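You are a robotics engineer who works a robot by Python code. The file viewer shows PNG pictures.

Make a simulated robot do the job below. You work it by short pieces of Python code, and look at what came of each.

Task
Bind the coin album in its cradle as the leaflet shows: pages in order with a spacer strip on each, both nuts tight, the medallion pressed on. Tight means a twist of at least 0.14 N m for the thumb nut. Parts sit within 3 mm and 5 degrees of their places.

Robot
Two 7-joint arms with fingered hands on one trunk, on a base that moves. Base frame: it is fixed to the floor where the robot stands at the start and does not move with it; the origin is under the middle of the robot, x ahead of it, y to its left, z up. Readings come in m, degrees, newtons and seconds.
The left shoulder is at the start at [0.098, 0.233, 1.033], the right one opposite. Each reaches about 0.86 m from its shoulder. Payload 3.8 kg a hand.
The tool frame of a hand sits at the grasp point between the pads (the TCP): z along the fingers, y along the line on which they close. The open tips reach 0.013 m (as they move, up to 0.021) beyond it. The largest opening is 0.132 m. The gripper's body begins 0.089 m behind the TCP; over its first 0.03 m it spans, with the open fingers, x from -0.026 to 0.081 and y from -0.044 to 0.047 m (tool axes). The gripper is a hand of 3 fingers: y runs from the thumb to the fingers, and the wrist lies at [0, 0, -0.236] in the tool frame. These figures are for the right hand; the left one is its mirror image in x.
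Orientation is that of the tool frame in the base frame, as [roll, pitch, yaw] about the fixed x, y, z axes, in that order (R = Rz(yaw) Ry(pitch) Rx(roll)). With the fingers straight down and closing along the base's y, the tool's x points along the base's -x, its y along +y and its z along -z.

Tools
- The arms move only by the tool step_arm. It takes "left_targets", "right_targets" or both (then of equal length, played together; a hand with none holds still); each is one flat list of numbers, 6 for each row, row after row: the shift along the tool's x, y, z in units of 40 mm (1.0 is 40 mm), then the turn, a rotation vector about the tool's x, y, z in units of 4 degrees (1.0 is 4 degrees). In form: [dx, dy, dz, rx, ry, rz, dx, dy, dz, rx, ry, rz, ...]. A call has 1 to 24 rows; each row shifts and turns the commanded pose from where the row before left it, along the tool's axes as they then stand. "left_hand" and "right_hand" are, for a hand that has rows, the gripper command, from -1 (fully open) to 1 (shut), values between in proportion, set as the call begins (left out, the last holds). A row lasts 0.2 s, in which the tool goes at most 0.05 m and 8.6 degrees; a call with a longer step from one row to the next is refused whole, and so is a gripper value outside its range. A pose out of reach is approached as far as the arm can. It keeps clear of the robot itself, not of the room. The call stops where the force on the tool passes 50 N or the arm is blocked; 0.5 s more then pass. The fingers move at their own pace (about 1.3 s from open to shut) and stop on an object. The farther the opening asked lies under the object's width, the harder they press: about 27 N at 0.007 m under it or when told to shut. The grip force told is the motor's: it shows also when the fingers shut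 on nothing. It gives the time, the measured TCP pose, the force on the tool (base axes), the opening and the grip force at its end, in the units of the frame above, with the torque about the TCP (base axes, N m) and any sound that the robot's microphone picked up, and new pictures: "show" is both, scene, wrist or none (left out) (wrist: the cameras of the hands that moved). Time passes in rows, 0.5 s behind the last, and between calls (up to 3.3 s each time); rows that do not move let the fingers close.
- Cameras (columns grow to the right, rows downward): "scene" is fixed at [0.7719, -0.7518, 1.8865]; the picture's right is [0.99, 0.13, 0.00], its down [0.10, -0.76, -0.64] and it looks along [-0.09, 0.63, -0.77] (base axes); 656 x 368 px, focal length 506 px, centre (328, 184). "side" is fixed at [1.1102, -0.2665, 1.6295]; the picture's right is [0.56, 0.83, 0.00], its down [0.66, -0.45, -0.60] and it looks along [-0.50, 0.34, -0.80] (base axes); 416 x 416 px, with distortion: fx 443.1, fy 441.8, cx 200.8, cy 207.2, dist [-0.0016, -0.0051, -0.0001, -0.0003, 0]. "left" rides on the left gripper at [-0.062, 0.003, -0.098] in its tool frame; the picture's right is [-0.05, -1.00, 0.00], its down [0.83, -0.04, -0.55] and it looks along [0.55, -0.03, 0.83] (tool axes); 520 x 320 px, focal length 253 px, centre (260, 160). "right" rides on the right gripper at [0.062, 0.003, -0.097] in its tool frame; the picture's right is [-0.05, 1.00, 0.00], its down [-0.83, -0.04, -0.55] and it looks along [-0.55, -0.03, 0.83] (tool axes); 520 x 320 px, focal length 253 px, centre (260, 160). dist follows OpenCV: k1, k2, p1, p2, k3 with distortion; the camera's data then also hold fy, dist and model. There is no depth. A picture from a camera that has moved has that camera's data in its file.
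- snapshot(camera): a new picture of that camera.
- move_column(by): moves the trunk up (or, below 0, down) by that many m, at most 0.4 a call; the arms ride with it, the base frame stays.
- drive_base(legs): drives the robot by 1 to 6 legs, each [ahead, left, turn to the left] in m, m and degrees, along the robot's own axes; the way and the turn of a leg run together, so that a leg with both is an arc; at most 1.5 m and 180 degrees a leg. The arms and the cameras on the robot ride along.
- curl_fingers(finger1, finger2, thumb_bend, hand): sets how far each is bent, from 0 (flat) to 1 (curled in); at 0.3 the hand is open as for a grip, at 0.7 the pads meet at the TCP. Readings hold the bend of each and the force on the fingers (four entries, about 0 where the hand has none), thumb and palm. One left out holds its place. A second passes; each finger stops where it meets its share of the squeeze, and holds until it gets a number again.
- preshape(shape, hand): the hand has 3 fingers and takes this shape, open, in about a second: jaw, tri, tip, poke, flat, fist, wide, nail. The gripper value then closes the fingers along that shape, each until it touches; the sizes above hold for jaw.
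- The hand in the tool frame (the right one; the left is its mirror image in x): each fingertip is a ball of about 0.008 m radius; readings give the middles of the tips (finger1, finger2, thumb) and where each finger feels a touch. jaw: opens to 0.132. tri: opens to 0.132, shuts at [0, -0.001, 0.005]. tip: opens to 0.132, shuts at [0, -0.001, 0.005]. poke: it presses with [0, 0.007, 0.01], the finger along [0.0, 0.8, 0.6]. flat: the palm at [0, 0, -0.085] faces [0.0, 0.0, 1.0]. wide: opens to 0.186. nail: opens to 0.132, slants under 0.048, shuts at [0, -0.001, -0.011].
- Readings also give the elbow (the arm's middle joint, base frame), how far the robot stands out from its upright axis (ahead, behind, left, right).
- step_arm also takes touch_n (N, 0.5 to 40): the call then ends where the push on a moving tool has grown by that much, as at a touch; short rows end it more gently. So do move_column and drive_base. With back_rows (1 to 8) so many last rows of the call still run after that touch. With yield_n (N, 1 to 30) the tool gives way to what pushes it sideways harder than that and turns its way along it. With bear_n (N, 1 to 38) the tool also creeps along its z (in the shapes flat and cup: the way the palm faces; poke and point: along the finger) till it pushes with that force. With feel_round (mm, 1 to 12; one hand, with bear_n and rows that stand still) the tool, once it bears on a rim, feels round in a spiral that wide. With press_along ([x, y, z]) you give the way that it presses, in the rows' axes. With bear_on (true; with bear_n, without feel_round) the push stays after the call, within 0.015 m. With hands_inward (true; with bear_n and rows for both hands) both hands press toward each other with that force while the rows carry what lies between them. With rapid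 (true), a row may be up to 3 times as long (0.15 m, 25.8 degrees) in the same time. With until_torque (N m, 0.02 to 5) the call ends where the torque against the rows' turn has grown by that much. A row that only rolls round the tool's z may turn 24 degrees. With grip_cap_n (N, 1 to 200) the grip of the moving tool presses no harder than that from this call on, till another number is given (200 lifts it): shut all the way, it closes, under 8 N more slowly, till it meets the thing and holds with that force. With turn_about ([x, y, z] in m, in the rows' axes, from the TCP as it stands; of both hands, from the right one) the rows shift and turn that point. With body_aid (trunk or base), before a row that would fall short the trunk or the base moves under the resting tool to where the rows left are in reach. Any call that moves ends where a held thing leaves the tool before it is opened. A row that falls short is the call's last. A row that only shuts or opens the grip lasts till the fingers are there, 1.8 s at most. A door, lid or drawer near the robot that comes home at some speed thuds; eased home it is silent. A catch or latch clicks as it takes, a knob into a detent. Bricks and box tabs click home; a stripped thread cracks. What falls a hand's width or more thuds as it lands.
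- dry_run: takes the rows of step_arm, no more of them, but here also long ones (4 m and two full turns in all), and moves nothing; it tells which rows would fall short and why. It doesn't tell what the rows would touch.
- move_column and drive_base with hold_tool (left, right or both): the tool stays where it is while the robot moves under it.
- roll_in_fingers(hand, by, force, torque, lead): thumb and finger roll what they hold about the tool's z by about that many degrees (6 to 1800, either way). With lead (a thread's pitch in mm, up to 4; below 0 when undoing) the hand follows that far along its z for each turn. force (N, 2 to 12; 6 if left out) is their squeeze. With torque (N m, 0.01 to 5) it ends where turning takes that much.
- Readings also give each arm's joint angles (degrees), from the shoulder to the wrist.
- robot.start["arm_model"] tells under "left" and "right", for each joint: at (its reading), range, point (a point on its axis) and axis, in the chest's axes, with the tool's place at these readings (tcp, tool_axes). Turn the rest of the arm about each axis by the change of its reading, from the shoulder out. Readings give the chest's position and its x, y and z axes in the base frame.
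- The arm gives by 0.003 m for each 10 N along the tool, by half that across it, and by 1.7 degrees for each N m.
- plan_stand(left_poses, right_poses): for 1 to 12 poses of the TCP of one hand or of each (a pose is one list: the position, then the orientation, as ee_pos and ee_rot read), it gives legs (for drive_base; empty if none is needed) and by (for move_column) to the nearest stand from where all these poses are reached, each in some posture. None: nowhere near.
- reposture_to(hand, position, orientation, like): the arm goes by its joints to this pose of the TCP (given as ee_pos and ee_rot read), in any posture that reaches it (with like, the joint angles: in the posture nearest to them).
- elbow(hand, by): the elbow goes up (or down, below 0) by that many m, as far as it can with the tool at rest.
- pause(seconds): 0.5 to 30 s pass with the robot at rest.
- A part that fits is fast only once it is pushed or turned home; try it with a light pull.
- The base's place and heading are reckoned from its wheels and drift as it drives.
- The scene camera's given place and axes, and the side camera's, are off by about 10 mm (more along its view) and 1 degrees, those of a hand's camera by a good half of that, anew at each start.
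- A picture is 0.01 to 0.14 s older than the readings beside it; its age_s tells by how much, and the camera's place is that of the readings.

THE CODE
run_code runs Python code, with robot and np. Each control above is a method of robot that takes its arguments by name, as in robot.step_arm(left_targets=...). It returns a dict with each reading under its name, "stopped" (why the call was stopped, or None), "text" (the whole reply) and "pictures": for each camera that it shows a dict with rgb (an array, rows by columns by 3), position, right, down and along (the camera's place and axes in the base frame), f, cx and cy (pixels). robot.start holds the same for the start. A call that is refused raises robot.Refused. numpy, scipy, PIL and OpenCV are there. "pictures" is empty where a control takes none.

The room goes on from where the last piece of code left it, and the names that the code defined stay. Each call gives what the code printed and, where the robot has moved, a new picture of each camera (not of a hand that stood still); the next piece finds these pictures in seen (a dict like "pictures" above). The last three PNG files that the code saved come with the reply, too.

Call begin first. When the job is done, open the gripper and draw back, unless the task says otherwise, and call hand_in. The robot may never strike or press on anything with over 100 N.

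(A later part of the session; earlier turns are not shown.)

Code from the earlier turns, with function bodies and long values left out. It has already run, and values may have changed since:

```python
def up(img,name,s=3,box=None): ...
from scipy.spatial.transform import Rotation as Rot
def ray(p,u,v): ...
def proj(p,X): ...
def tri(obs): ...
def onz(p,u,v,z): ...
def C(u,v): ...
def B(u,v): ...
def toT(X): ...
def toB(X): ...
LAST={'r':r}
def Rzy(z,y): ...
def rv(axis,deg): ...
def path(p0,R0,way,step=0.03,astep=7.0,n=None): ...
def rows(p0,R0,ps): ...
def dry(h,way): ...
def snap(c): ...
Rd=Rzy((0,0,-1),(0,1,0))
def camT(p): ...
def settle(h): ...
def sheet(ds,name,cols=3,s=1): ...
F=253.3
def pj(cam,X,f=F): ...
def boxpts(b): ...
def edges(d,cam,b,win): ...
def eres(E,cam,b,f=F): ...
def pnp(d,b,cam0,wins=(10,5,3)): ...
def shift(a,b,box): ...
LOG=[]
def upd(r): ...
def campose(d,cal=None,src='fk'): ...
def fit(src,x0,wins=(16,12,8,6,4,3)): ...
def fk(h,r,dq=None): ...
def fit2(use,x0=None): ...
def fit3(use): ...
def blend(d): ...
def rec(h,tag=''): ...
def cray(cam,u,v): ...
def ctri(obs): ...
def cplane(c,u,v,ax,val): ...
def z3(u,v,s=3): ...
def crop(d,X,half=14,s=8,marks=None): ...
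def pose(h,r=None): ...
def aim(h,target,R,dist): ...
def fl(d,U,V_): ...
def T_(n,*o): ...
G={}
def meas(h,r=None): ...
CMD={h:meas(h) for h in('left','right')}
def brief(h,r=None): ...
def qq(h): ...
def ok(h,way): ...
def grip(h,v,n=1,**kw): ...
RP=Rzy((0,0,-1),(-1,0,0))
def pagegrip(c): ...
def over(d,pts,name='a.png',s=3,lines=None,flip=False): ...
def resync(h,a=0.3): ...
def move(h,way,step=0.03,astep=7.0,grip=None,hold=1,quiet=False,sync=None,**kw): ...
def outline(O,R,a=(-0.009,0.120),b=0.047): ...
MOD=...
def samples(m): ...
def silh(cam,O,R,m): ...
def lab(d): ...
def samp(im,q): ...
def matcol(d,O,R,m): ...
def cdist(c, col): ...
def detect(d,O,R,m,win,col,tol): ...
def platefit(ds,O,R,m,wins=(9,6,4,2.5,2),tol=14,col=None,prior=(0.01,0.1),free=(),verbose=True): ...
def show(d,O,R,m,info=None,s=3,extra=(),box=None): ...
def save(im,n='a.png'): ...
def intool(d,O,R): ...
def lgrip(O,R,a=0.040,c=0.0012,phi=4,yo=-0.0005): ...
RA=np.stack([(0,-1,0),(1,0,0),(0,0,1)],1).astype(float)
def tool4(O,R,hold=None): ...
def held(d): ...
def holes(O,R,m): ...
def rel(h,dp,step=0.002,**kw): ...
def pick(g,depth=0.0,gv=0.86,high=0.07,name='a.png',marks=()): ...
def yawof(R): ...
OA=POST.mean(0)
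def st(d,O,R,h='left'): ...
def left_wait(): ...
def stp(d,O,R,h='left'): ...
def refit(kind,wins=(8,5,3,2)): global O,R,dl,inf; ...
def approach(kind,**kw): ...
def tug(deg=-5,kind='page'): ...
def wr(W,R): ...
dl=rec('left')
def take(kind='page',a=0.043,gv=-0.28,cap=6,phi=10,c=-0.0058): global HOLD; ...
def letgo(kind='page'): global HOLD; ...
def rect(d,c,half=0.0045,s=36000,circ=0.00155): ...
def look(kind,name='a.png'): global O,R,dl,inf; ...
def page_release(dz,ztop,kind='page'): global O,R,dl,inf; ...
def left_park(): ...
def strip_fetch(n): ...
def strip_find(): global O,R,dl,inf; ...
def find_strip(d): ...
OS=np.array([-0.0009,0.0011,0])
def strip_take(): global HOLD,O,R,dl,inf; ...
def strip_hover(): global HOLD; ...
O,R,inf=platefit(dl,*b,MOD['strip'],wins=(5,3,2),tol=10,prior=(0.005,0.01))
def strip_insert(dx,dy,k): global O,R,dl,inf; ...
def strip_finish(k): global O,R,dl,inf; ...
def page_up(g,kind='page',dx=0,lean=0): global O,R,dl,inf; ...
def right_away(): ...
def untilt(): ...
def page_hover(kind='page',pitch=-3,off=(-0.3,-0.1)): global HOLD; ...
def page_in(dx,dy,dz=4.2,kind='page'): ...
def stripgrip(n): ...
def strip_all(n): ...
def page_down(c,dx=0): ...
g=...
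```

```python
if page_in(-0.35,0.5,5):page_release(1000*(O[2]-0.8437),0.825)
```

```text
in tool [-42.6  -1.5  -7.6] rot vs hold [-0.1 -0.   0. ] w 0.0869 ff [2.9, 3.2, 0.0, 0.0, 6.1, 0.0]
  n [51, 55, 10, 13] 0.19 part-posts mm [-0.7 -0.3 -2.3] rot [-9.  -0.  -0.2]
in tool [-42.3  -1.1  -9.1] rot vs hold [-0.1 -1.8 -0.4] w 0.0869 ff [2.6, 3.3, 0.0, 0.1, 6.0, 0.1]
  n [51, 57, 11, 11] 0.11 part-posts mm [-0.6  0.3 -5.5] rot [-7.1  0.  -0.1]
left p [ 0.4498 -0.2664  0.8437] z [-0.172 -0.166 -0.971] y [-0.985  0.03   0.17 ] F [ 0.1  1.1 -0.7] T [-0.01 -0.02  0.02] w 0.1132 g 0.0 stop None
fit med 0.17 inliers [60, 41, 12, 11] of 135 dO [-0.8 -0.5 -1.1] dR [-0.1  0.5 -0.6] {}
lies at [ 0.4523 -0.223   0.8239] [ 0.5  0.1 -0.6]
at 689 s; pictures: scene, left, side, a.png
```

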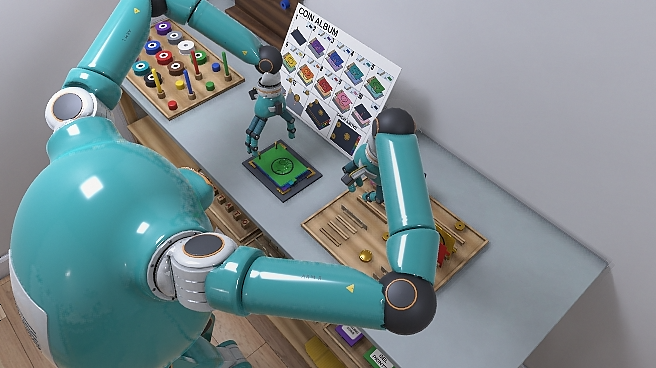

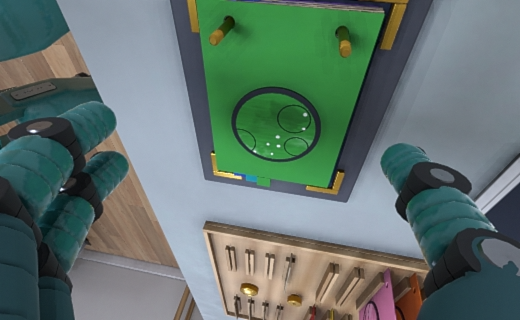

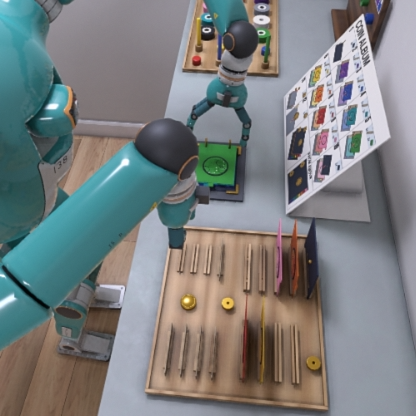

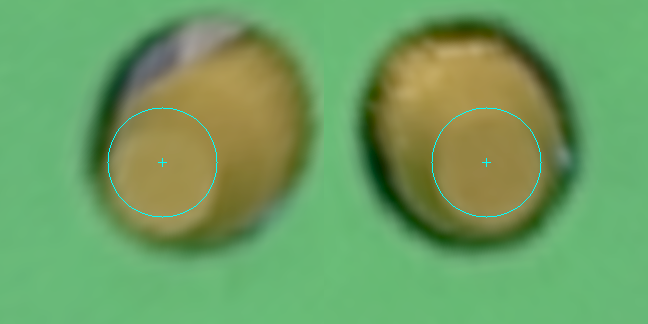

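```python
print(strip_all('L3'))
```

```text
right p [ 0.4849 -0.5458  0.8288] z [ 0.002 -0.001 -1.   ] y [-1.     0.003 -0.002] F [-0.4 -0.2  0. ] T [-0.   -0.01  0.01] w 0.0093 g 0.0 stop None
[[0.0117, 0.0115, 0.0048], [-0.0116, 0.0127, 0.0046], [-0.0005, -0.014, 0.0041]] [0.0, 0.1, 0.1, 0.0, 0.0, 0.0]
right p [ 0.485  -0.5463  0.8289] z [ 0.002 -0.002 -1.   ] y [-1.     0.003 -0.002] F [0.2 0.5 0.1] T [ 0.04  0.02 -0.03] w 0.0 g 15.0 stop None
[[0.0125, 0.0066, 0.005], [-0.012, 0.0073, 0.005], [-0.0005, -0.0073, 0.0034]] [6.7, 6.5, 0.0, 0.0, 12.9, 0.1]
right p [ 0.4511 -0.0761  0.8204] z [-0.001  0.425 -0.905] y [0.003 0.905 0.425] F [-1.8  0.8  1.4] T [ 0.01 -0.01  0.01] w 0.0 g 14.5 stop None
fit med 0.11 inliers [16, 60, 20, 20] of 116 dO [-0.1  0.5  2. ] dR [ 0.5 -0.   0. ] {}
[ 0.4524 -0.077   0.803 ] 0.9368770584517951
left p [ 0.4522 -0.0771  0.797 ] z [-0.002 -0.002 -1.   ] y [-0.02   1.    -0.002] F [0.4 0.1 3.2] T [ 0.01 -0.01  0.01] w 0.0136 g 4.8 stop None
[[-0.0111, 0.0088, -0.0047], [0.0102, 0.0085, -0.0037], [0.0001, -0.0113, -0.0034]] [2.0, 2.0, 0.0, 0.1, 4.1, 0.1] 0.0126
fit med 0.13 inliers [16, 45, 20, 18] of 105 dO [1.1 0.3 0.3] dR [ 0.5 -0.2 -0. ] {}
hold [-0.0003 -0.0021 -0.0047]
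in tool [-0.5 -2.  -4.8] rot vs hold [ 0.  -0.1  0. ] w 0.0125 ff [2.0, 2.0, 0.0, 0.0, 4.1, 0.0]
  n [16, 42, 18, 16] 0.14 part-posts mm [-1.3  2.4  3.5] rot [-0.  -0.1 -0.1]
True
at 742 s; pictures: scene, right, left, side, a.png
```

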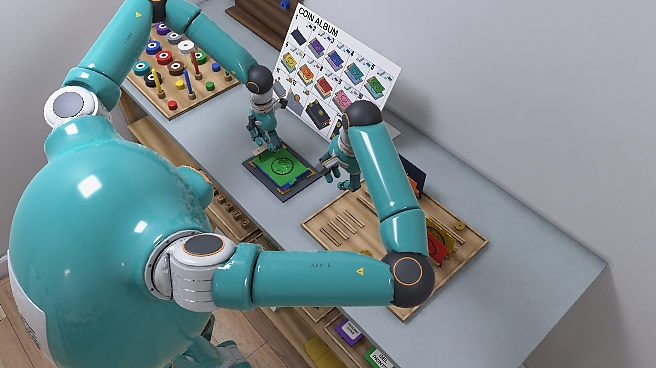

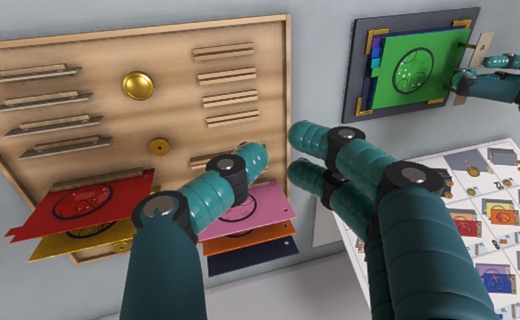

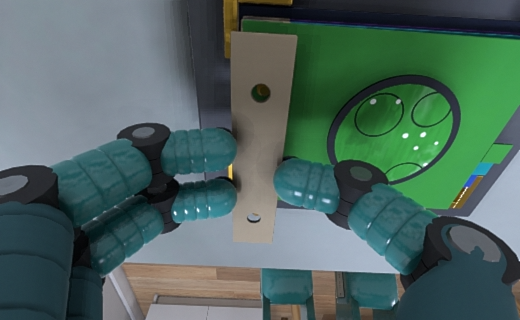

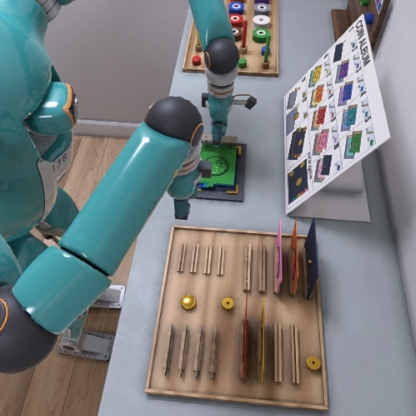

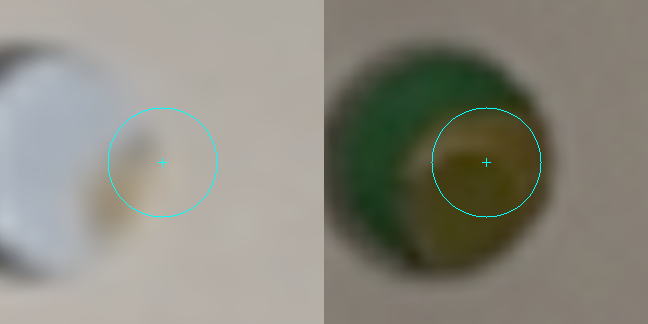

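```python
print(strip_insert(-0.45,-1.15,4))
```

```text
in tool [-0.5 -2.5 -4.9] rot vs hold [-2.8 -0.6 -0.2] w 0.0122 ff [2.9, 2.6, 0.0, 0.0, 4.4, 0.0]
  n [16, 43, 14, 17] 0.12 part-posts mm [-1.2 -0.  -4.7] rot [ 2.7 -0.7 -0. ]
CHECK
False
at 744 s; pictures: scene, left, side, a.png
```

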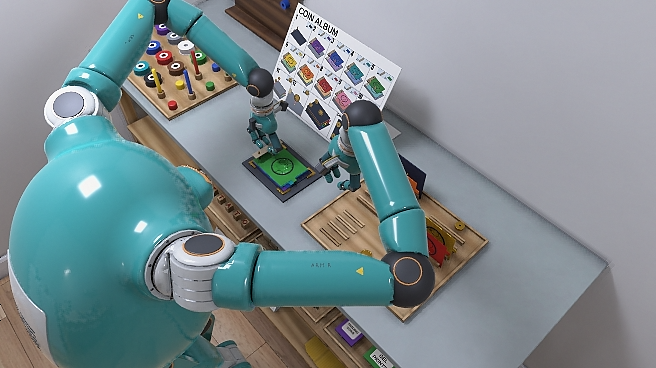

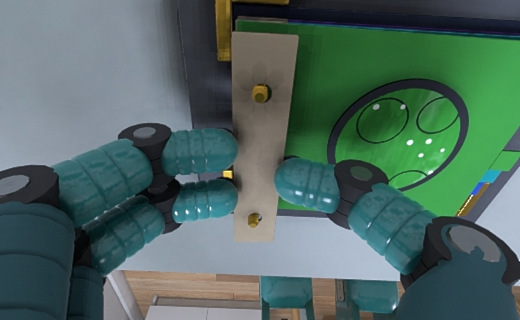

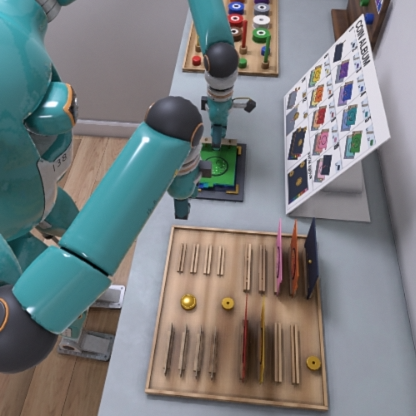

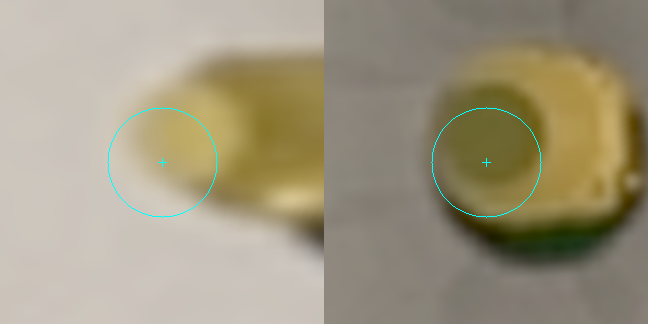

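```python
rel('left',(0.1,0.7,-2),quiet=True);look('strip',None);strip_finish(4);im0=dl['rgb']
left_wait()
d,g=page_down('yellow',dx=0.0002)
if not LAST['r']['stopped'] and page_up(g,dx=-0.5) and take(a=0.044) and letgo():
    right_away();untilt();page_hover(pitch=-11.5)
save(im0,'b.png')
```

```text
in tool [-0.5 -2.8 -4.6] rot vs hold [-2.7 -0.2 -0. ] w 0.0118 ff [2.3, 2.3, 0.1, 0.0, 4.7, 0.1]
  n [16, 43, 15, 8] 0.16 part-posts mm [-1.   0.3 -6.1] rot [ 2.5 -0.2 -0.2]
left p [ 0.451  -0.2207  0.8246] z [-0.012  0.    -1.   ] y [0.002 1.    0.   ] F [ 0.5 -0.3  0. ] T [ 0.01 -0.02 -0.01] w 0.0115 g 5.1 stop None
fit med 0.11 inliers [13, 60, 16, 15] of 106 dO [ 0.4 -0.3 -0.9] dR [ 1.5  0.1 -0.1] {}
lies at [ 0.4517 -0.2231  0.8256] expected 0.8265 [ 0.1 -1.5 -0.1]
right p [ 0.5726 -0.7586  0.9006] z [-0.004  0.    -1.   ] y [-1.    -0.001  0.004] F [0.5 0.9 0.1] T [ 0.05  0.02 -0.01] w 0.0098 g 0.0 stop None
[[0.0113, 0.0128, 0.0049], [-0.0122, 0.0126, 0.0047], [-0.001, -0.0133, 0.0041]] [0.0, 0.1, 0.1, 0.1, 0.0, 0.0]
right p [ 0.5718 -0.7588  0.9008] z [-0.004 -0.    -1.   ] y [-1.    -0.001  0.004] F [0.8 0.5 0.4] T [-0.04  0.02 -0.01] w 0.0001 g 19.5 stop None
[[0.0117, 0.0064, 0.005], [-0.0122, 0.0052, 0.0043], [0.0004, -0.0066, 0.0029]] [8.5, 8.3, 0.1, 0.0, 16.6, 0.0]
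fit med 0.08 inliers [48, 56, 20, 20] of 145 dO [ 1.8  1.3 -0.4] dR [1.  0.3 0.2] {}
in right tool [ 0.0016  0.     -0.0016]
t 775.8 in tool [-44.4  -5.3  14.9] [ 9.7 -0.1  0.6] w 0.1105 ff [0.1, 0.0, 0.0, 0.0, 0.1, 0.0] touch None
t 777.1 in tool [-44.1  -1.2  -5.7] [10.2  0.1  0.3] w 0.1105 ff [0.1, 0.0, 0.1, 0.1, 0.1, 0.0] touch None
t 778.5 in tool [-43.8  -0.5  -7.1] [ 9.9 -0.8  0.1] w 0.089 ff [3.2, 2.5, 0.0, 0.1, 6.0, 0.1] touch [[-0.0127, 0.0475, 0.0019], [0.0114, 0.0453, 0.0024], [0.0, -0.0485, -0.0146]]
t 779.7 in tool [-43.8  -0.5  -7.2] [ 9.9 -0.8  0.1] w 0.0889 ff [3.2, 2.5, 0.1, 0.1, 5.9, 0.0] touch [[-0.0124, 0.0472, 0.0023], [0.0113, 0.0475, 0.002], [-0.0003, -0.0479, -0.0153]]
GOOD
t 781.9 in tool [-43.8  -0.4  -7.5] [10.2 -0.8  0.2] w 0.0889 ff [3.3, 2.5, 0.0, 0.0, 5.7, 0.0] touch [[-0.012, 0.047, 0.0021], [0.0123, 0.0467, 0.0023], [-0.0002, -0.0475, -0.0151]]
t 783.7 in tool [-43.8  -0.4  -7.4] [10.2 -0.8  0.2] w 0.0889 ff [3.3, 2.4, 0.1, 0.0, 5.8, 0.0] touch [[-0.0121, 0.0471, 0.0024], [0.012, 0.0469, 0.0023], [-0.0001, -0.0478, -0.0153]]
in tool [-43.8  -0.2  -7.8] rot vs hold [ 0.  -0.5 -0.2] w 0.0889 ff [3.2, 2.5, 0.1, 0.0, 5.8, 0.0]
  n [51, 48, 14, 20] 0.11 part-posts mm [ 0.4  0.8 20.4] rot [-10.9   0.    0.2]
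in tool [-43.8  -0.2  -7.8] rot vs hold [-0.  0.  0.] w 0.0889 ff [3.3, 2.5, 0.0, 0.0, 5.7, 0.0]
  n [49, 48, 14, 20] 0.13 part-posts mm [ 0.3 -1.4  3.4] rot [-11.7   0.1  -0.2]
at 799 s; pictures: scene, right, left, side, a.png, b.png
```

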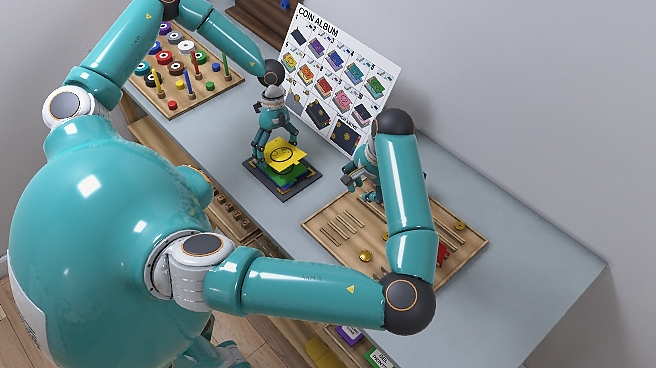

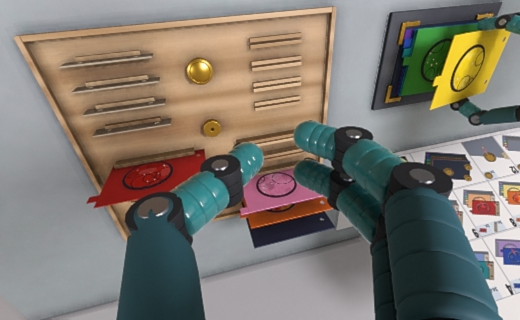

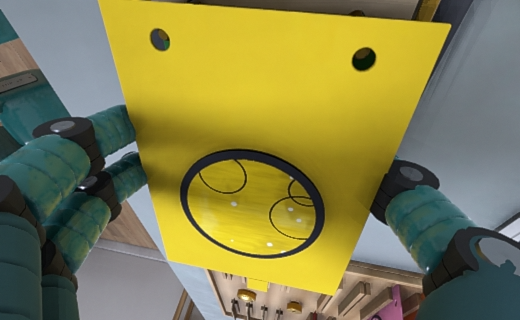

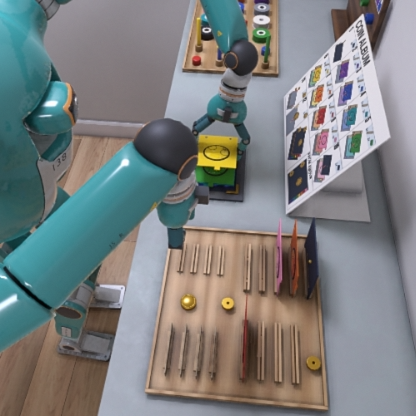

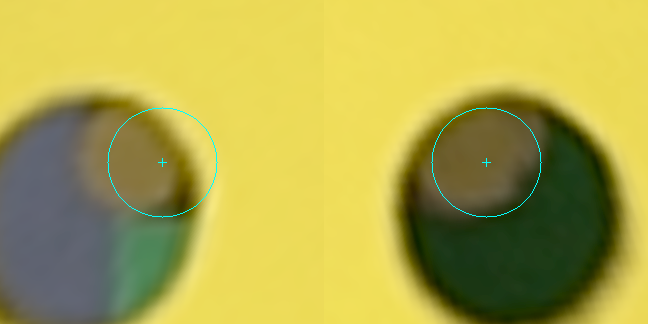

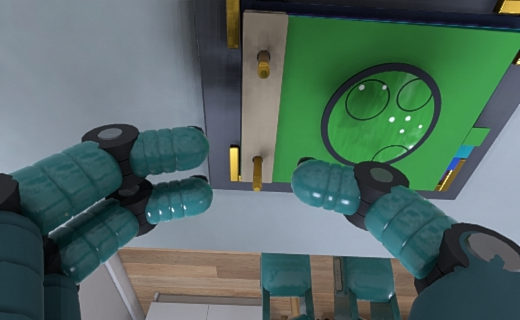

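```python
if page_in(-0.45,0.4,4.8):page_release(1000*(O[2]-0.8445),0.8278)
```

```text
in tool [-43.8  -0.2  -7.8] rot vs hold [-0. -0.  0.] w 0.0889 ff [3.2, 2.5, 0.0, 0.1, 5.8, 0.1]
  n [52, 48, 9, 13] 0.18 part-posts mm [-1.1 -0.3 -1.6] rot [-11.6   0.1  -0.2]
in tool [-43.8  -0.2  -7.8] rot vs hold [-0. -0.  0.] w 0.0889 ff [3.3, 2.4, 0.0, 0.1, 5.8, 0.1]
  n [49, 47, 8, 13] 0.16 part-posts mm [-1.4 -0.7 -6.9] rot [-11.7   0.1  -0.2]
left p [ 0.4496 -0.2683  0.8462] z [-0.18  -0.22  -0.959] y [-0.984  0.04   0.175] F [-1.4 -0.3 -0.6] T [-0.03  0.   -0.02] w 0.113 g 0.0 stop None
fit med 0.13 inliers [59, 14, 13, 10] of 119 dO [ 0.  -0.6 -1.6] dR [-0.8 -0.2 -0.9] {}
lies at [ 0.4523 -0.2238  0.8262] [-0.2  0.8 -0.9]
at 805 s; pictures: scene, left, side, a.png
```

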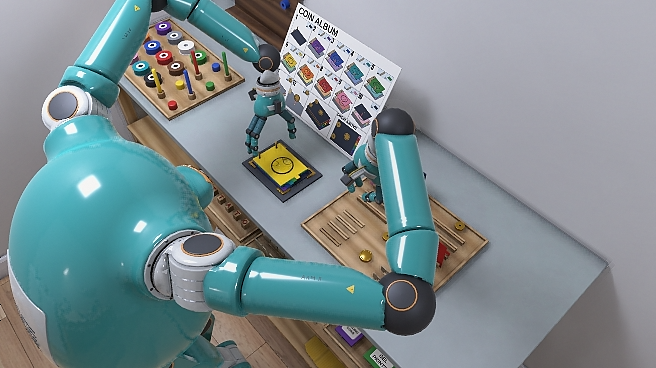

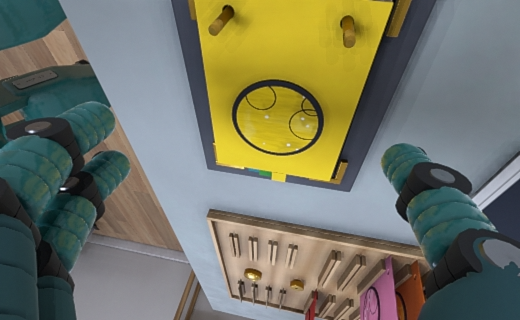

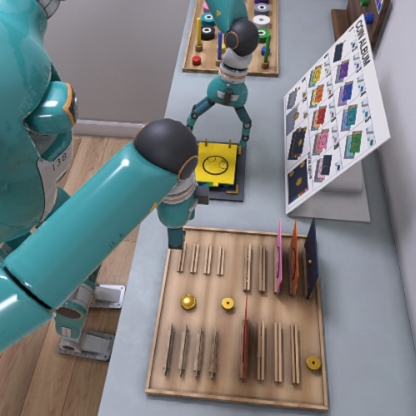

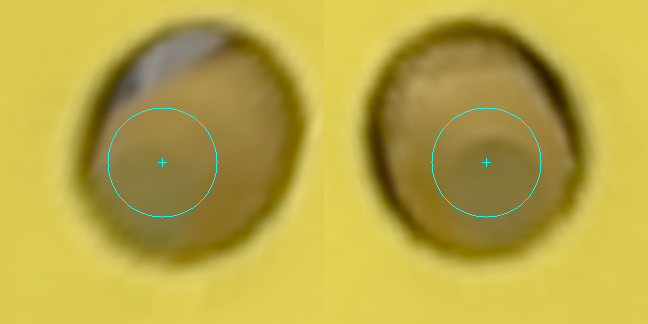

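```python
def strip_finish(k):
    global dl,O,R,inf
    zt=0.8152+0.0036*(k-1)
    dz=(O[2]-(zt+0.0035))*1000
    if dz>0.5:rel('left',(0,0,-dz),step=0.004,touch_n=2.5)
    grip('left',0.54,3);P,Rt=CMD['left']
    move('left',[(np.r_[P[:2],0.872],Rt)],step=0.008,quiet=True)
    dl=rec('left');O,R,inf=platefit(dl,np.r_[OA[:2]+OS[:2],zt],RA,MOD['strip'],wins=(8,5,3,2),tol=10,prior=(0.02,0.02));print('lies at',O,'expected',zt,np.degrees(Rot.from_matrix(R@RA.T).as_rotvec()).round(1));return True
OS=np.array([-0.0008,0.0007,0])
print(strip_all('R0'))
```

```text
right p [ 0.4021 -0.7453  0.8273] z [-0.    -0.005 -1.   ] y [-1. -0.  0.] F [ 0.5 -0.3 -0.3] T [-0.01  0.01  0.02] w 0.0087 g 0.1 stop None
[[0.012, 0.0118, 0.0058], [-0.0119, 0.012, 0.0057], [-0.0001, -0.0131, 0.003]] [0.0, 0.1, 0.0, 0.1, 0.1, 0.0]
right p [ 0.402  -0.7453  0.8274] z [-0.    -0.005 -1.   ] y [-1. -0.  0.] F [-0.9  0.   0.2] T [-0.    0.02 -0.02] w 0.0 g 15.0 stop None
[[0.0117, 0.0069, 0.0049], [-0.0122, 0.0066, 0.0043], [0.0007, -0.0065, 0.0028]] [6.7, 6.6, 0.0, 0.1, 13.1, 0.0]
right p [ 0.4502 -0.0751  0.8206] z [-0.002  0.424 -0.906] y [-0.003  0.906  0.424] F [ 0.8 -0.2 -0.6] T [-0.01  0.04 -0.01] w 0.0 g 15.5 stop None
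fit med 0.16 inliers [4, 58, 0, 0] of 67 dO [ 12.7 -90.4 -50.1] dR [ 0.  -0.   0.7] {}
[ 0.174  -0.2712  0.7509] 21.59123475704273
OFF by 0.1099 clock: 853.4
LOST [1, 6, 0, 7]
False
at 853 s; pictures: scene, right, left, side
```

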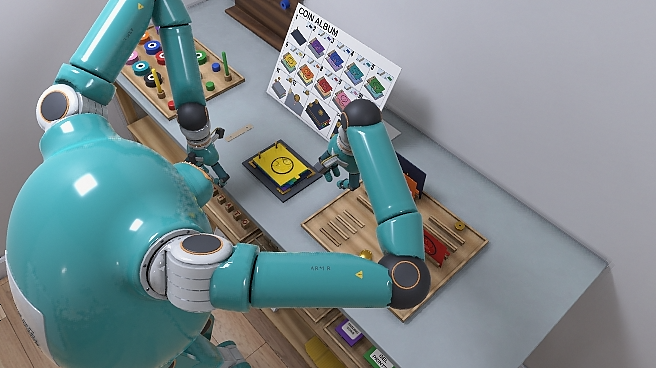

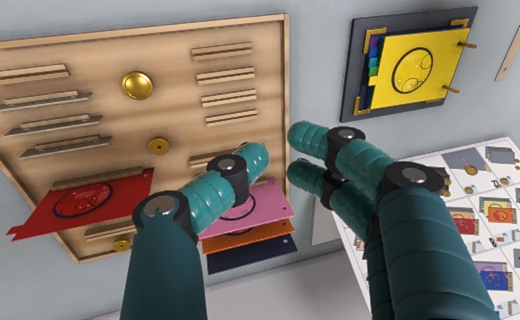

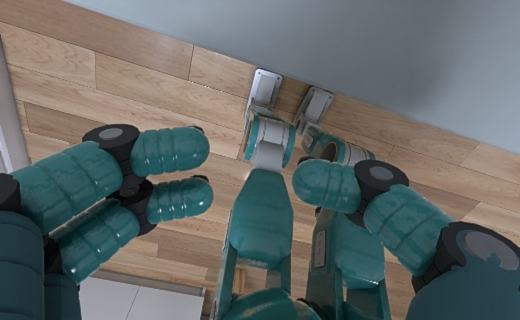

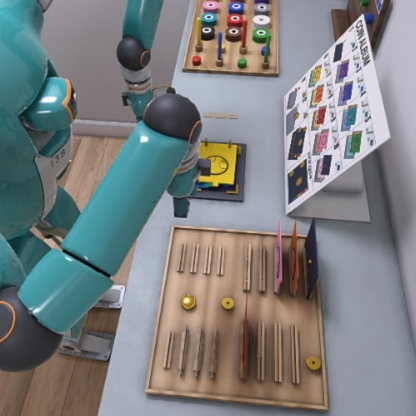

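```python
brief('left');qq('left');print(max(np.linalg.norm(x['left_contact_force']) for x in LOG[-6:]))
_fs=find_strip
def find_strip(d):
    L_=lab(d);v,u=np.mgrid[0:320,0:520];x=np.stack([(u-259.5)/F,(v-159.5)/F,np.ones(u.shape)],-1)@d['cam'][1].T
    X=d['cam'][0]+x*((0.801-d['cam'][0][2])/x[...,2])[...,None]
    on=(X[...,0]>0.31)&(X[...,0]<0.62)&(X[...,1]>-0.175)&(X[...,1]<0.06)&(x[...,2]<0)
    e=dict(d);e['lab']=np.where(on[...,None],L_,0);return _fs(e)
def strip_find():
    global dl,O,R,inf
    move('left',[((0.46,-0.06,0.95),Rd),((0.475,-0.075,0.86),Rd)],quiet=True)
    dl=rec('left');b=find_strip(dl)
    if b is None:print('NOT FOUND');return False
    O,R,inf=platefit(dl,*b,MOD['strip'],wins=(5,3,2),tol=10,prior=(0.005,0.01));print(O,yawof(R))
    return abs(O[2]-0.802)<0.004 and min(inf['n'][2:])>8 and abs(yawof(R))<25
CMD['left']=meas('left');P,Rt=CMD['left']
move('left',[(P+[0.02,0.03,0.10],Rt),((0.40,-0.06,0.96),Rd)])
print(strip_find() and strip_take() and bool(strip_hover()))
```

```text
left p [ 0.2661 -0.2114  0.8393] z [ 0.     0.004 -1.   ] y [-0.258  0.966  0.004] F [ 0.1 -0.2 -0.1] T [-0.01  0.03  0.02] w 0.0312 g 0.2 stop None
   !! left hand out of reach, approached as far as the arm can: row 8 (row 8: joint 3, 4 at its end (1 is at the shoulder); short by 0.005 m and 0.0 degrees)
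    q [132.9, 47.1, -145.7, 142.8, -117.0, 31.2, 44.3] elbow [ 0.314 -0.078  1.339]
1.004987562112089
OFF by 0.2341 clock: 853.8
left p [ 0.266  -0.2102  0.8406] z [-0.001  0.006 -1.   ] y [-0.257  0.966  0.006] F [-0.5  0.3  0.1] T [-0.   -0.03  0.01] w 0.0312 g 0.1 stop None
   !! left hand out of reach, approached as far as the arm can: row 1 (row 1: joint 3, 4 at its end (1 is at the shoulder); short by 0.025 m and 0.0 degrees)
fit med 0.11 inliers [16, 60, 20, 20] of 116 dO [-0.  -0.1  0.5] dR [ 0.2 -0.   0.1] {}
[ 0.4489 -0.0779  0.8015] -0.21769220499950923
left p [ 0.4487 -0.0775  0.7971] z [-0.002  0.001 -1.   ] y [-0.     1.     0.001] F [-0.3  0.7  2.3] T [ 0.01 -0.    0.  ] w 0.0142 g 5.0 stop None
[[-0.0105, 0.0085, -0.0049], [0.0119, 0.0084, -0.0036], [-0.0002, -0.0118, -0.0042]] [2.0, 2.3, 0.0, 0.0, 4.3, 0.0] 0.0132
fit med 0.1 inliers [16, 46, 20, 19] of 105 dO [0.5 0.1 0.3] dR [ 0.3 -0.3 -0.2] {}
hold [-0.0001 -0.0015 -0.0047]
in tool [-0.2 -2.4 -4.7] rot vs hold [-3.2 -0.1 -0.1] w 0.0127 ff [2.2, 2.3, 0.1, 0.0, 4.6, 0.0]
  n [16, 43, 20, 17] 0.14 part-posts mm [-1.8  1.3  3.9] rot [ 3.1  0.1 -0.3]
True
at 871 s; pictures: scene, left, side, a.png
```

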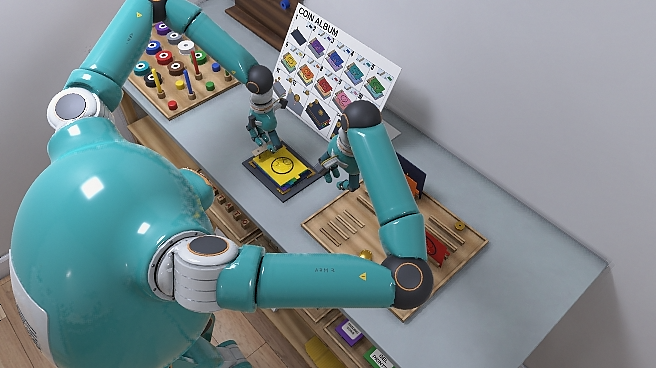

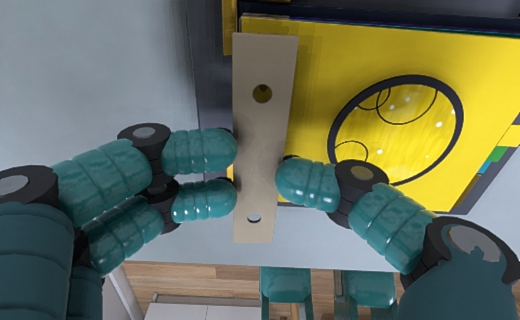

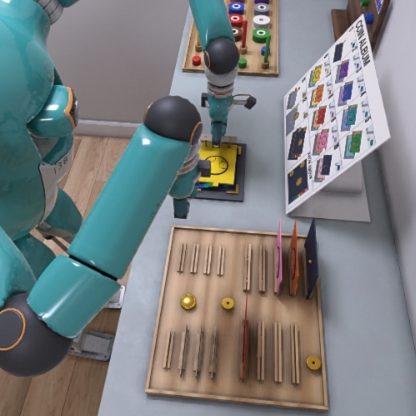

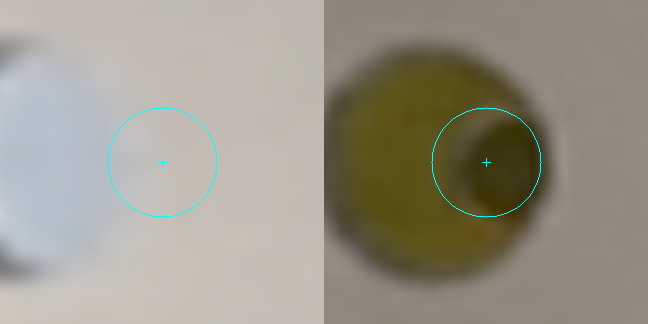

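```python
_mv=move
def move(h,way,**kw):
    tgt=np.array(way[-1][0],float);r=_mv(h,way,**kw)
    if not r['stopped'] and np.linalg.norm(meas(h)[0]-tgt)>0.012:raise RuntimeError('fell short: '+h+' '+str(meas(h)[0])+' '+str(tgt))
    return r
HOLD=intool(dl,O,R)
print(strip_insert(0.9,-0.2,5))
```

```text
in tool [-0.3 -1.8 -4.6] rot vs hold [ 0.1 -0.2 -0. ] w 0.0122 ff [2.5, 2.5, 0.1, 0.0, 4.9, 0.0]
  n [16, 44, 14, 13] 0.17 part-posts mm [-0.8  0.7 -3.8] rot [ 3.  -0.2 -0.2]
left p [ 0.4513 -0.2205  0.8286] z [-0.015  0.002 -1.   ] y [-0.003  1.     0.002] F [-0.3  0.4 -0.4] T [ 0.02 -0.03  0.  ] w 0.0122 g 4.3 stop None
fit med 0.12 inliers [12, 54, 16, 9] of 100 dO [-0.6 -0.3  0.6] dR [ 1.   0.  -0.3] {}
lies at [ 0.4518 -0.2225  0.8302] expected 0.8296 [ 0.  -1.  -0.3]
True
at 877 s; pictures: scene, left, side, a.png
```

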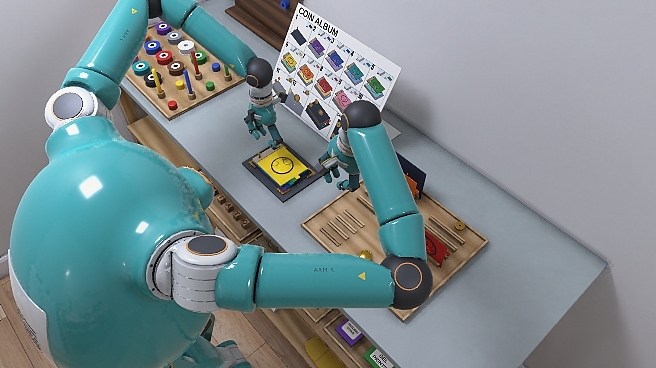

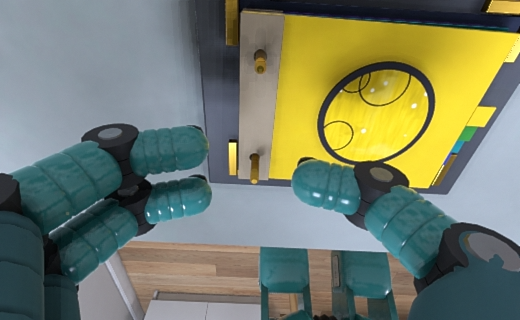

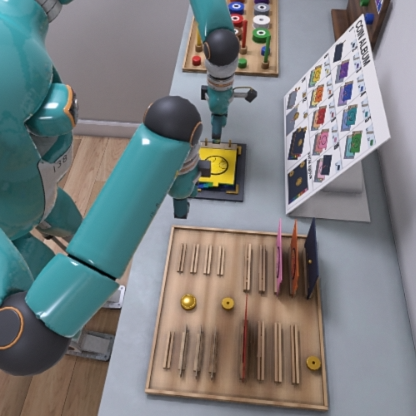

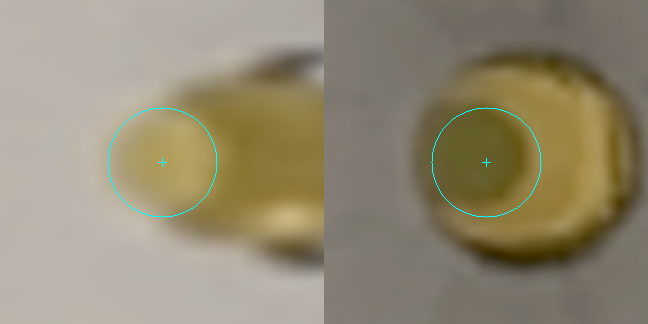

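```python
left_wait()
RH=rv((1,0,0),85)@Rd
print(ok('right',[((0.45,-0.46,0.97),rv((1,0,0),55)@Rd),((0.453,-0.40,0.90),RH),((0.453,-0.34,0.90),RH),((0.453,-0.34,0.865),RH)]))
g=pagegrip('orange');o,t=ok('right',[((0.46,-0.55,1.03),RP),(g+[0,0,0.07],RP),(g,RP),(g+[0,0,0.135],RP)]);print(t)
if o:
    d,g=page_down('orange',dx=-0.0003);save(d['rgb'])
```

```text
(True, 'every row is in reach')
every row is in reach
right p [ 0.633  -0.5853  0.901 ] z [ 0.004  0.005 -1.   ] y [-1.    -0.003 -0.004] F [-0.1 -0.3  0.8] T [ 0.02  0.04 -0.01] w 0.0103 g 0.2 stop None
[[0.012, 0.0129, 0.0053], [-0.0118, 0.012, 0.0056], [0.0001, -0.0136, 0.0035]] [0.6, 0.0, 0.0, 0.0, 0.1, 0.0]
at 890 s; pictures: scene, right, left, side, a.png
```

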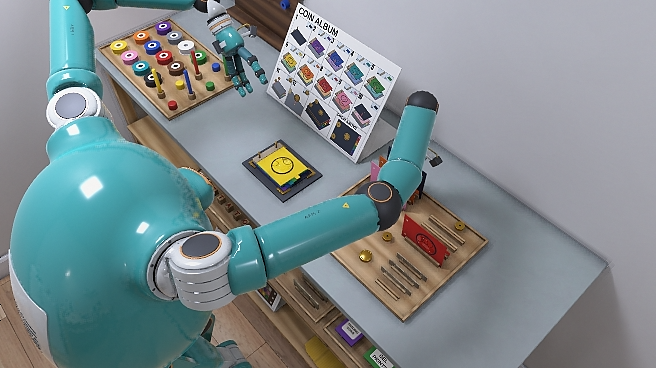

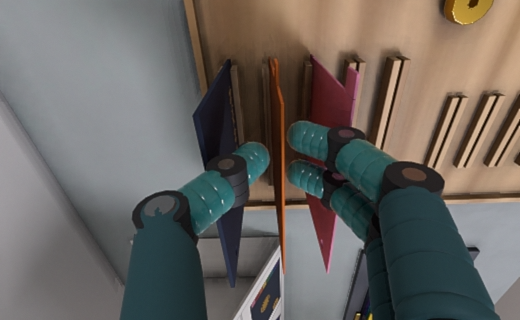

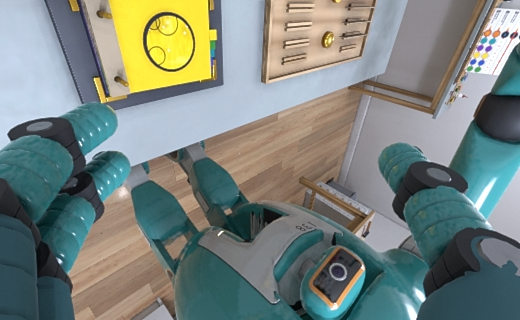

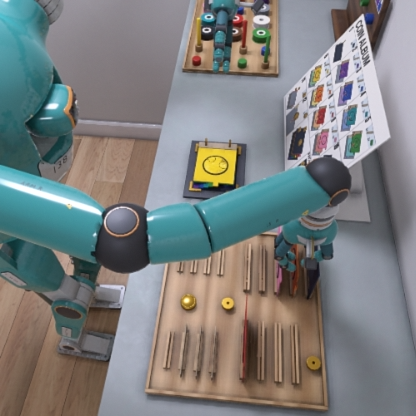

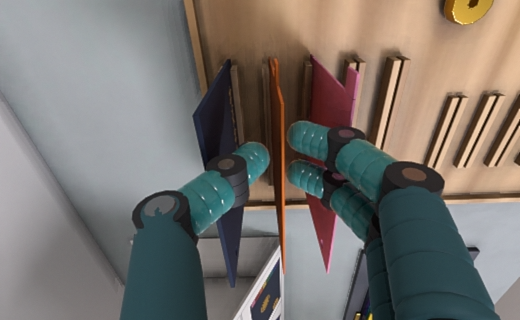

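```python
def flat_and_right(kind='page'):
    global HOLD,PT,RTB
    right_away();untilt()
    Rp=rv((1,0,0),-5)@RA
    move('left',[tool4(OA+[0,0,0.075],Rp),tool4(OA+[0,0,0.05],Rp)],step=0.012,astep=4,quiet=True)
    look(kind,None);HOLD=intool(dl,O,R)
    RTB=Rzy(-R[:,0],R[:,2]);PT=O+R@[MOD[kind]['a1']-0.003,0,-0.0009]
    move('right',[((0.45,-0.50,0.98),rv((1,0,0),55)@Rd),(PT-0.07*RTB[:,2],RTB),(PT-0.035*RTB[:,2],RTB)],step=0.02,astep=5,quiet=True)
    move('right',[(PT-0.025*RTB[:,2],RTB)],step=0.005,sync=0.6);qq('right')
    dr=rec('right');save(show(dr,O,R,MOD[kind],s=2))
if page_up(g,dx=-1.2) and take(a=0.042) and letgo():flat_and_right()
```

```text
right p [ 0.6314 -0.5843  0.9001] z [ 0.002  0.004 -1.   ] y [-1.     0.007 -0.002] F [-0.5  0.5 -0.5] T [ 0.    0.01 -0.02] w 0.0 g 19.7 stop None
[[0.0117, 0.0063, 0.0035], [-0.0122, 0.0057, 0.0047], [0.0003, -0.0066, 0.0031]] [8.8, 8.9, 0.1, 0.1, 17.5, 0.0]
fit med 0.1 inliers [48, 55, 20, 20] of 144 dO [ 1.9  2.9 -0.9] dR [1.3 0.4 0.1] {}
in right tool [ 0.0018 -0.0003 -0.0031]
t 904.2 in tool [-41.8  -2.9  14.3] [ 9.9  0.3 -0. ] w 0.1113 ff [0.1, 0.0, 0.0, 0.0, 0.1, 0.1] touch None
t 905.7 in tool [-42.8  -2.7  -6.5] [10.4 -0.   0.2] w 0.1113 ff [0.0, 0.0, 0.0, 0.0, 0.0, 0.1] touch None
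t 906.3 in tool [-41.5  -0.8  -5.6] [10.4  0.   0.2] w 0.1113 ff [0.0, 0.0, 0.0, 0.1, 0.0, 0.0] touch None
t 908.1 in tool [-41.5  -0.4  -7.7] [10.2 -0.9  0.1] w 0.0878 ff [3.0, 3.0, 0.1, 0.0, 6.2, 0.1] touch [[-0.0117, 0.0469, 0.0008], [0.0117, 0.0467, 0.0015], [-0.0008, -0.0476, -0.0164]]
t 909.3 in tool [-41.5  -0.4  -7.7] [10.2 -1.   0. ] w 0.0878 ff [2.9, 3.0, 0.0, 0.0, 6.2, 0.0] touch [[-0.0124, 0.0468, 0.0007], [0.0115, 0.0468, 0.0023], [0.0005, -0.0481, -0.0163]]
GOOD
t 911.5 in tool [-41.5  -0.3  -8.2] [10.7 -0.9  0.1] w 0.0877 ff [3.1, 3.0, 0.1, 0.0, 5.8, 0.2] touch [[-0.0121, 0.0465, 0.0014], [0.0117, 0.0472, 0.0021], [0.0, -0.0476, -0.0173]]
t 913.3 in tool [-41.4  -0.3  -8.2] [10.7 -0.9  0.1] w 0.0877 ff [3.0, 3.0, 0.0, 0.0, 5.7, 0.0] touch [[-0.0123, 0.0473, 0.0008], [0.0122, 0.0471, 0.0017], [0.0006, -0.0483, -0.0175]]
in tool [-41.4  -0.1  -8.6] rot vs hold [-0.  -0.6 -0.2] w 0.0879 ff [3.0, 2.8, 0.1, 0.0, 5.9, 0.0]
  n [52, 57, 20, 18] 0.14 part-posts mm [ 0.4 -1.1 50.1] rot [-4.6 -0.2 -0.2]
right p [ 0.4531 -0.366   0.912 ] z [ 0.001  0.997 -0.073] y [-0.001  0.073  0.997] F [-0.2  0.2  0.7] T [-0.03  0.    0.  ] w 0.0157 g 0.0 stop None
    q [47.3, 40.4, -41.5, 92.3, 133.6, -44.9, -84.9] elbow [ 0.226 -0.795  0.945]
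at 931 s; pictures: scene, right, left, side, a.png
```

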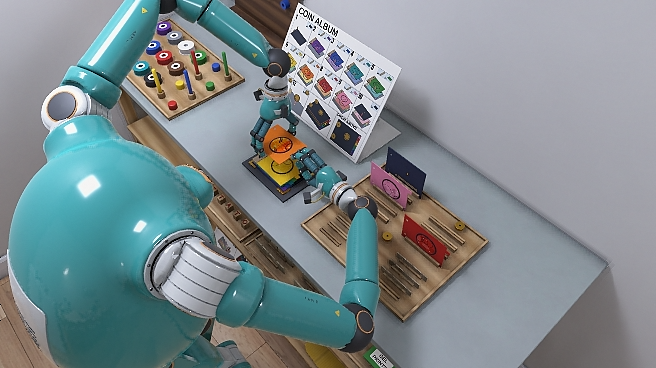

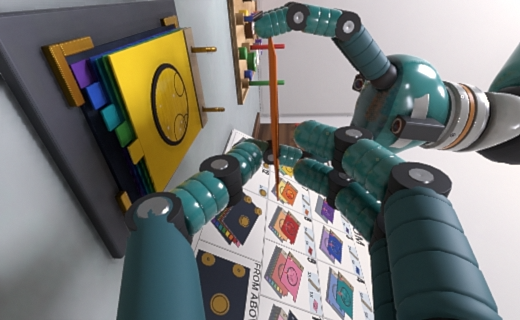

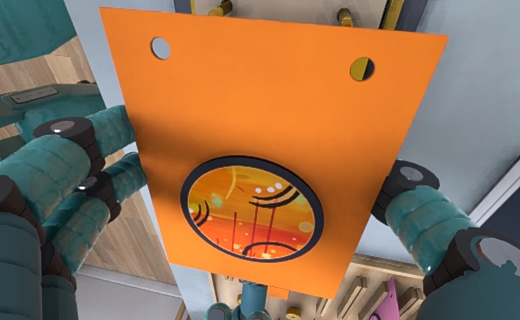

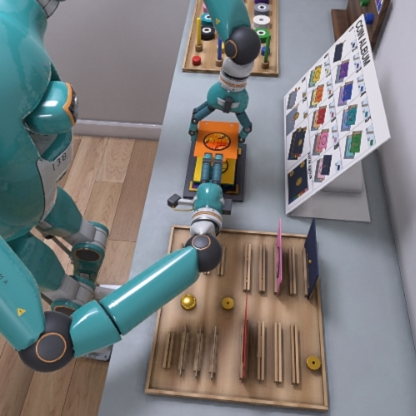

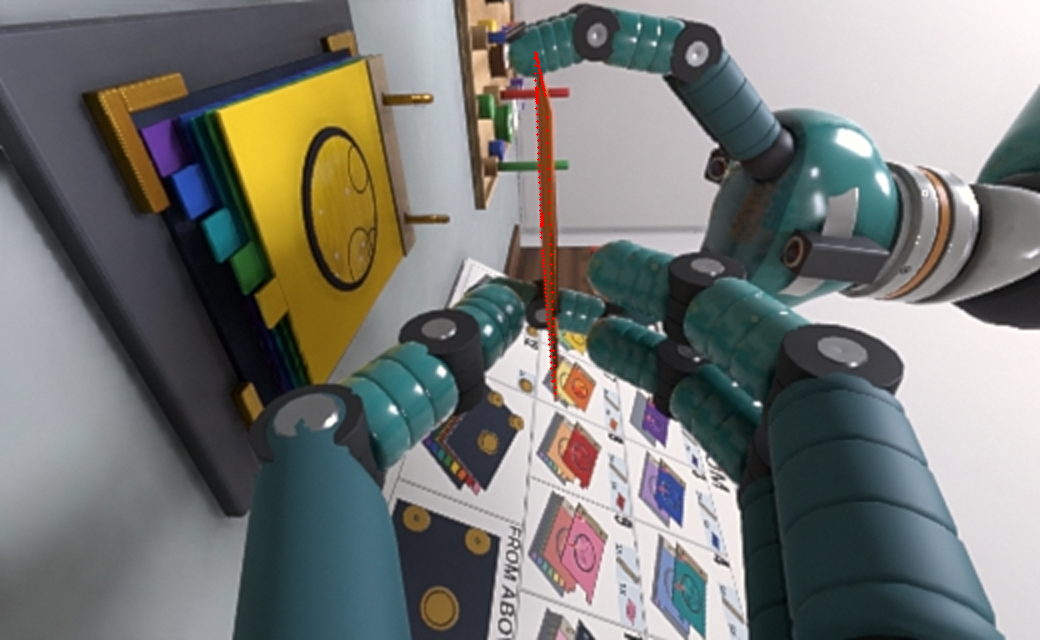

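```python
import inspect
r=move('right',[(PT,RTB)],step=0.003,touch_n=2.5);qq('right')
look('page',None)
dr=rec('right');print(dr['r']['right_fingertips'],dr['r']['right_finger forces'])
print('page in right tool',dr['Rb'].T@(O+R@[MOD['page']['a1'],0,0]-dr['Pb']))
save(show(dr,O,R,MOD['page'],s=2));save(show(dl,O,R,MOD['page'],s=2),'b.png')
```

```text
right p [ 0.4541 -0.3403  0.91  ] z [ 0.005  0.997 -0.076] y [-0.005  0.077  0.997] F [ 0.5 -0.3 -0.1] T [ 0.01  0.01 -0.04] w 0.0157 g 0.2 stop None
    q [49.4, 38.2, -44.5, 91.5, 132.9, -41.7, -84.7] elbow [ 0.237 -0.783  0.948]
in tool [-41.4  -0.1  -8.6] rot vs hold [ 0.1  0.  -0. ] w 0.0879 ff [2.9, 2.9, 0.0, 0.0, 6.0, 0.0]
  n [53, 53, 20, 16] 0.18 part-posts mm [ 0.8 -1.  50. ] rot [-4.6 -0.2 -0.1]
[[0.0121, 0.0156, 0.0045], [-0.012, 0.0159, 0.0056], [-0.0001, -0.017, 0.0042]] [0.1, 0.0, 0.1, 0.0, 0.0, 0.0]
page in right tool [ 0.0005  0.0002 -0.0038]
at 933 s; pictures: scene, right, side, a.png, b.png
```

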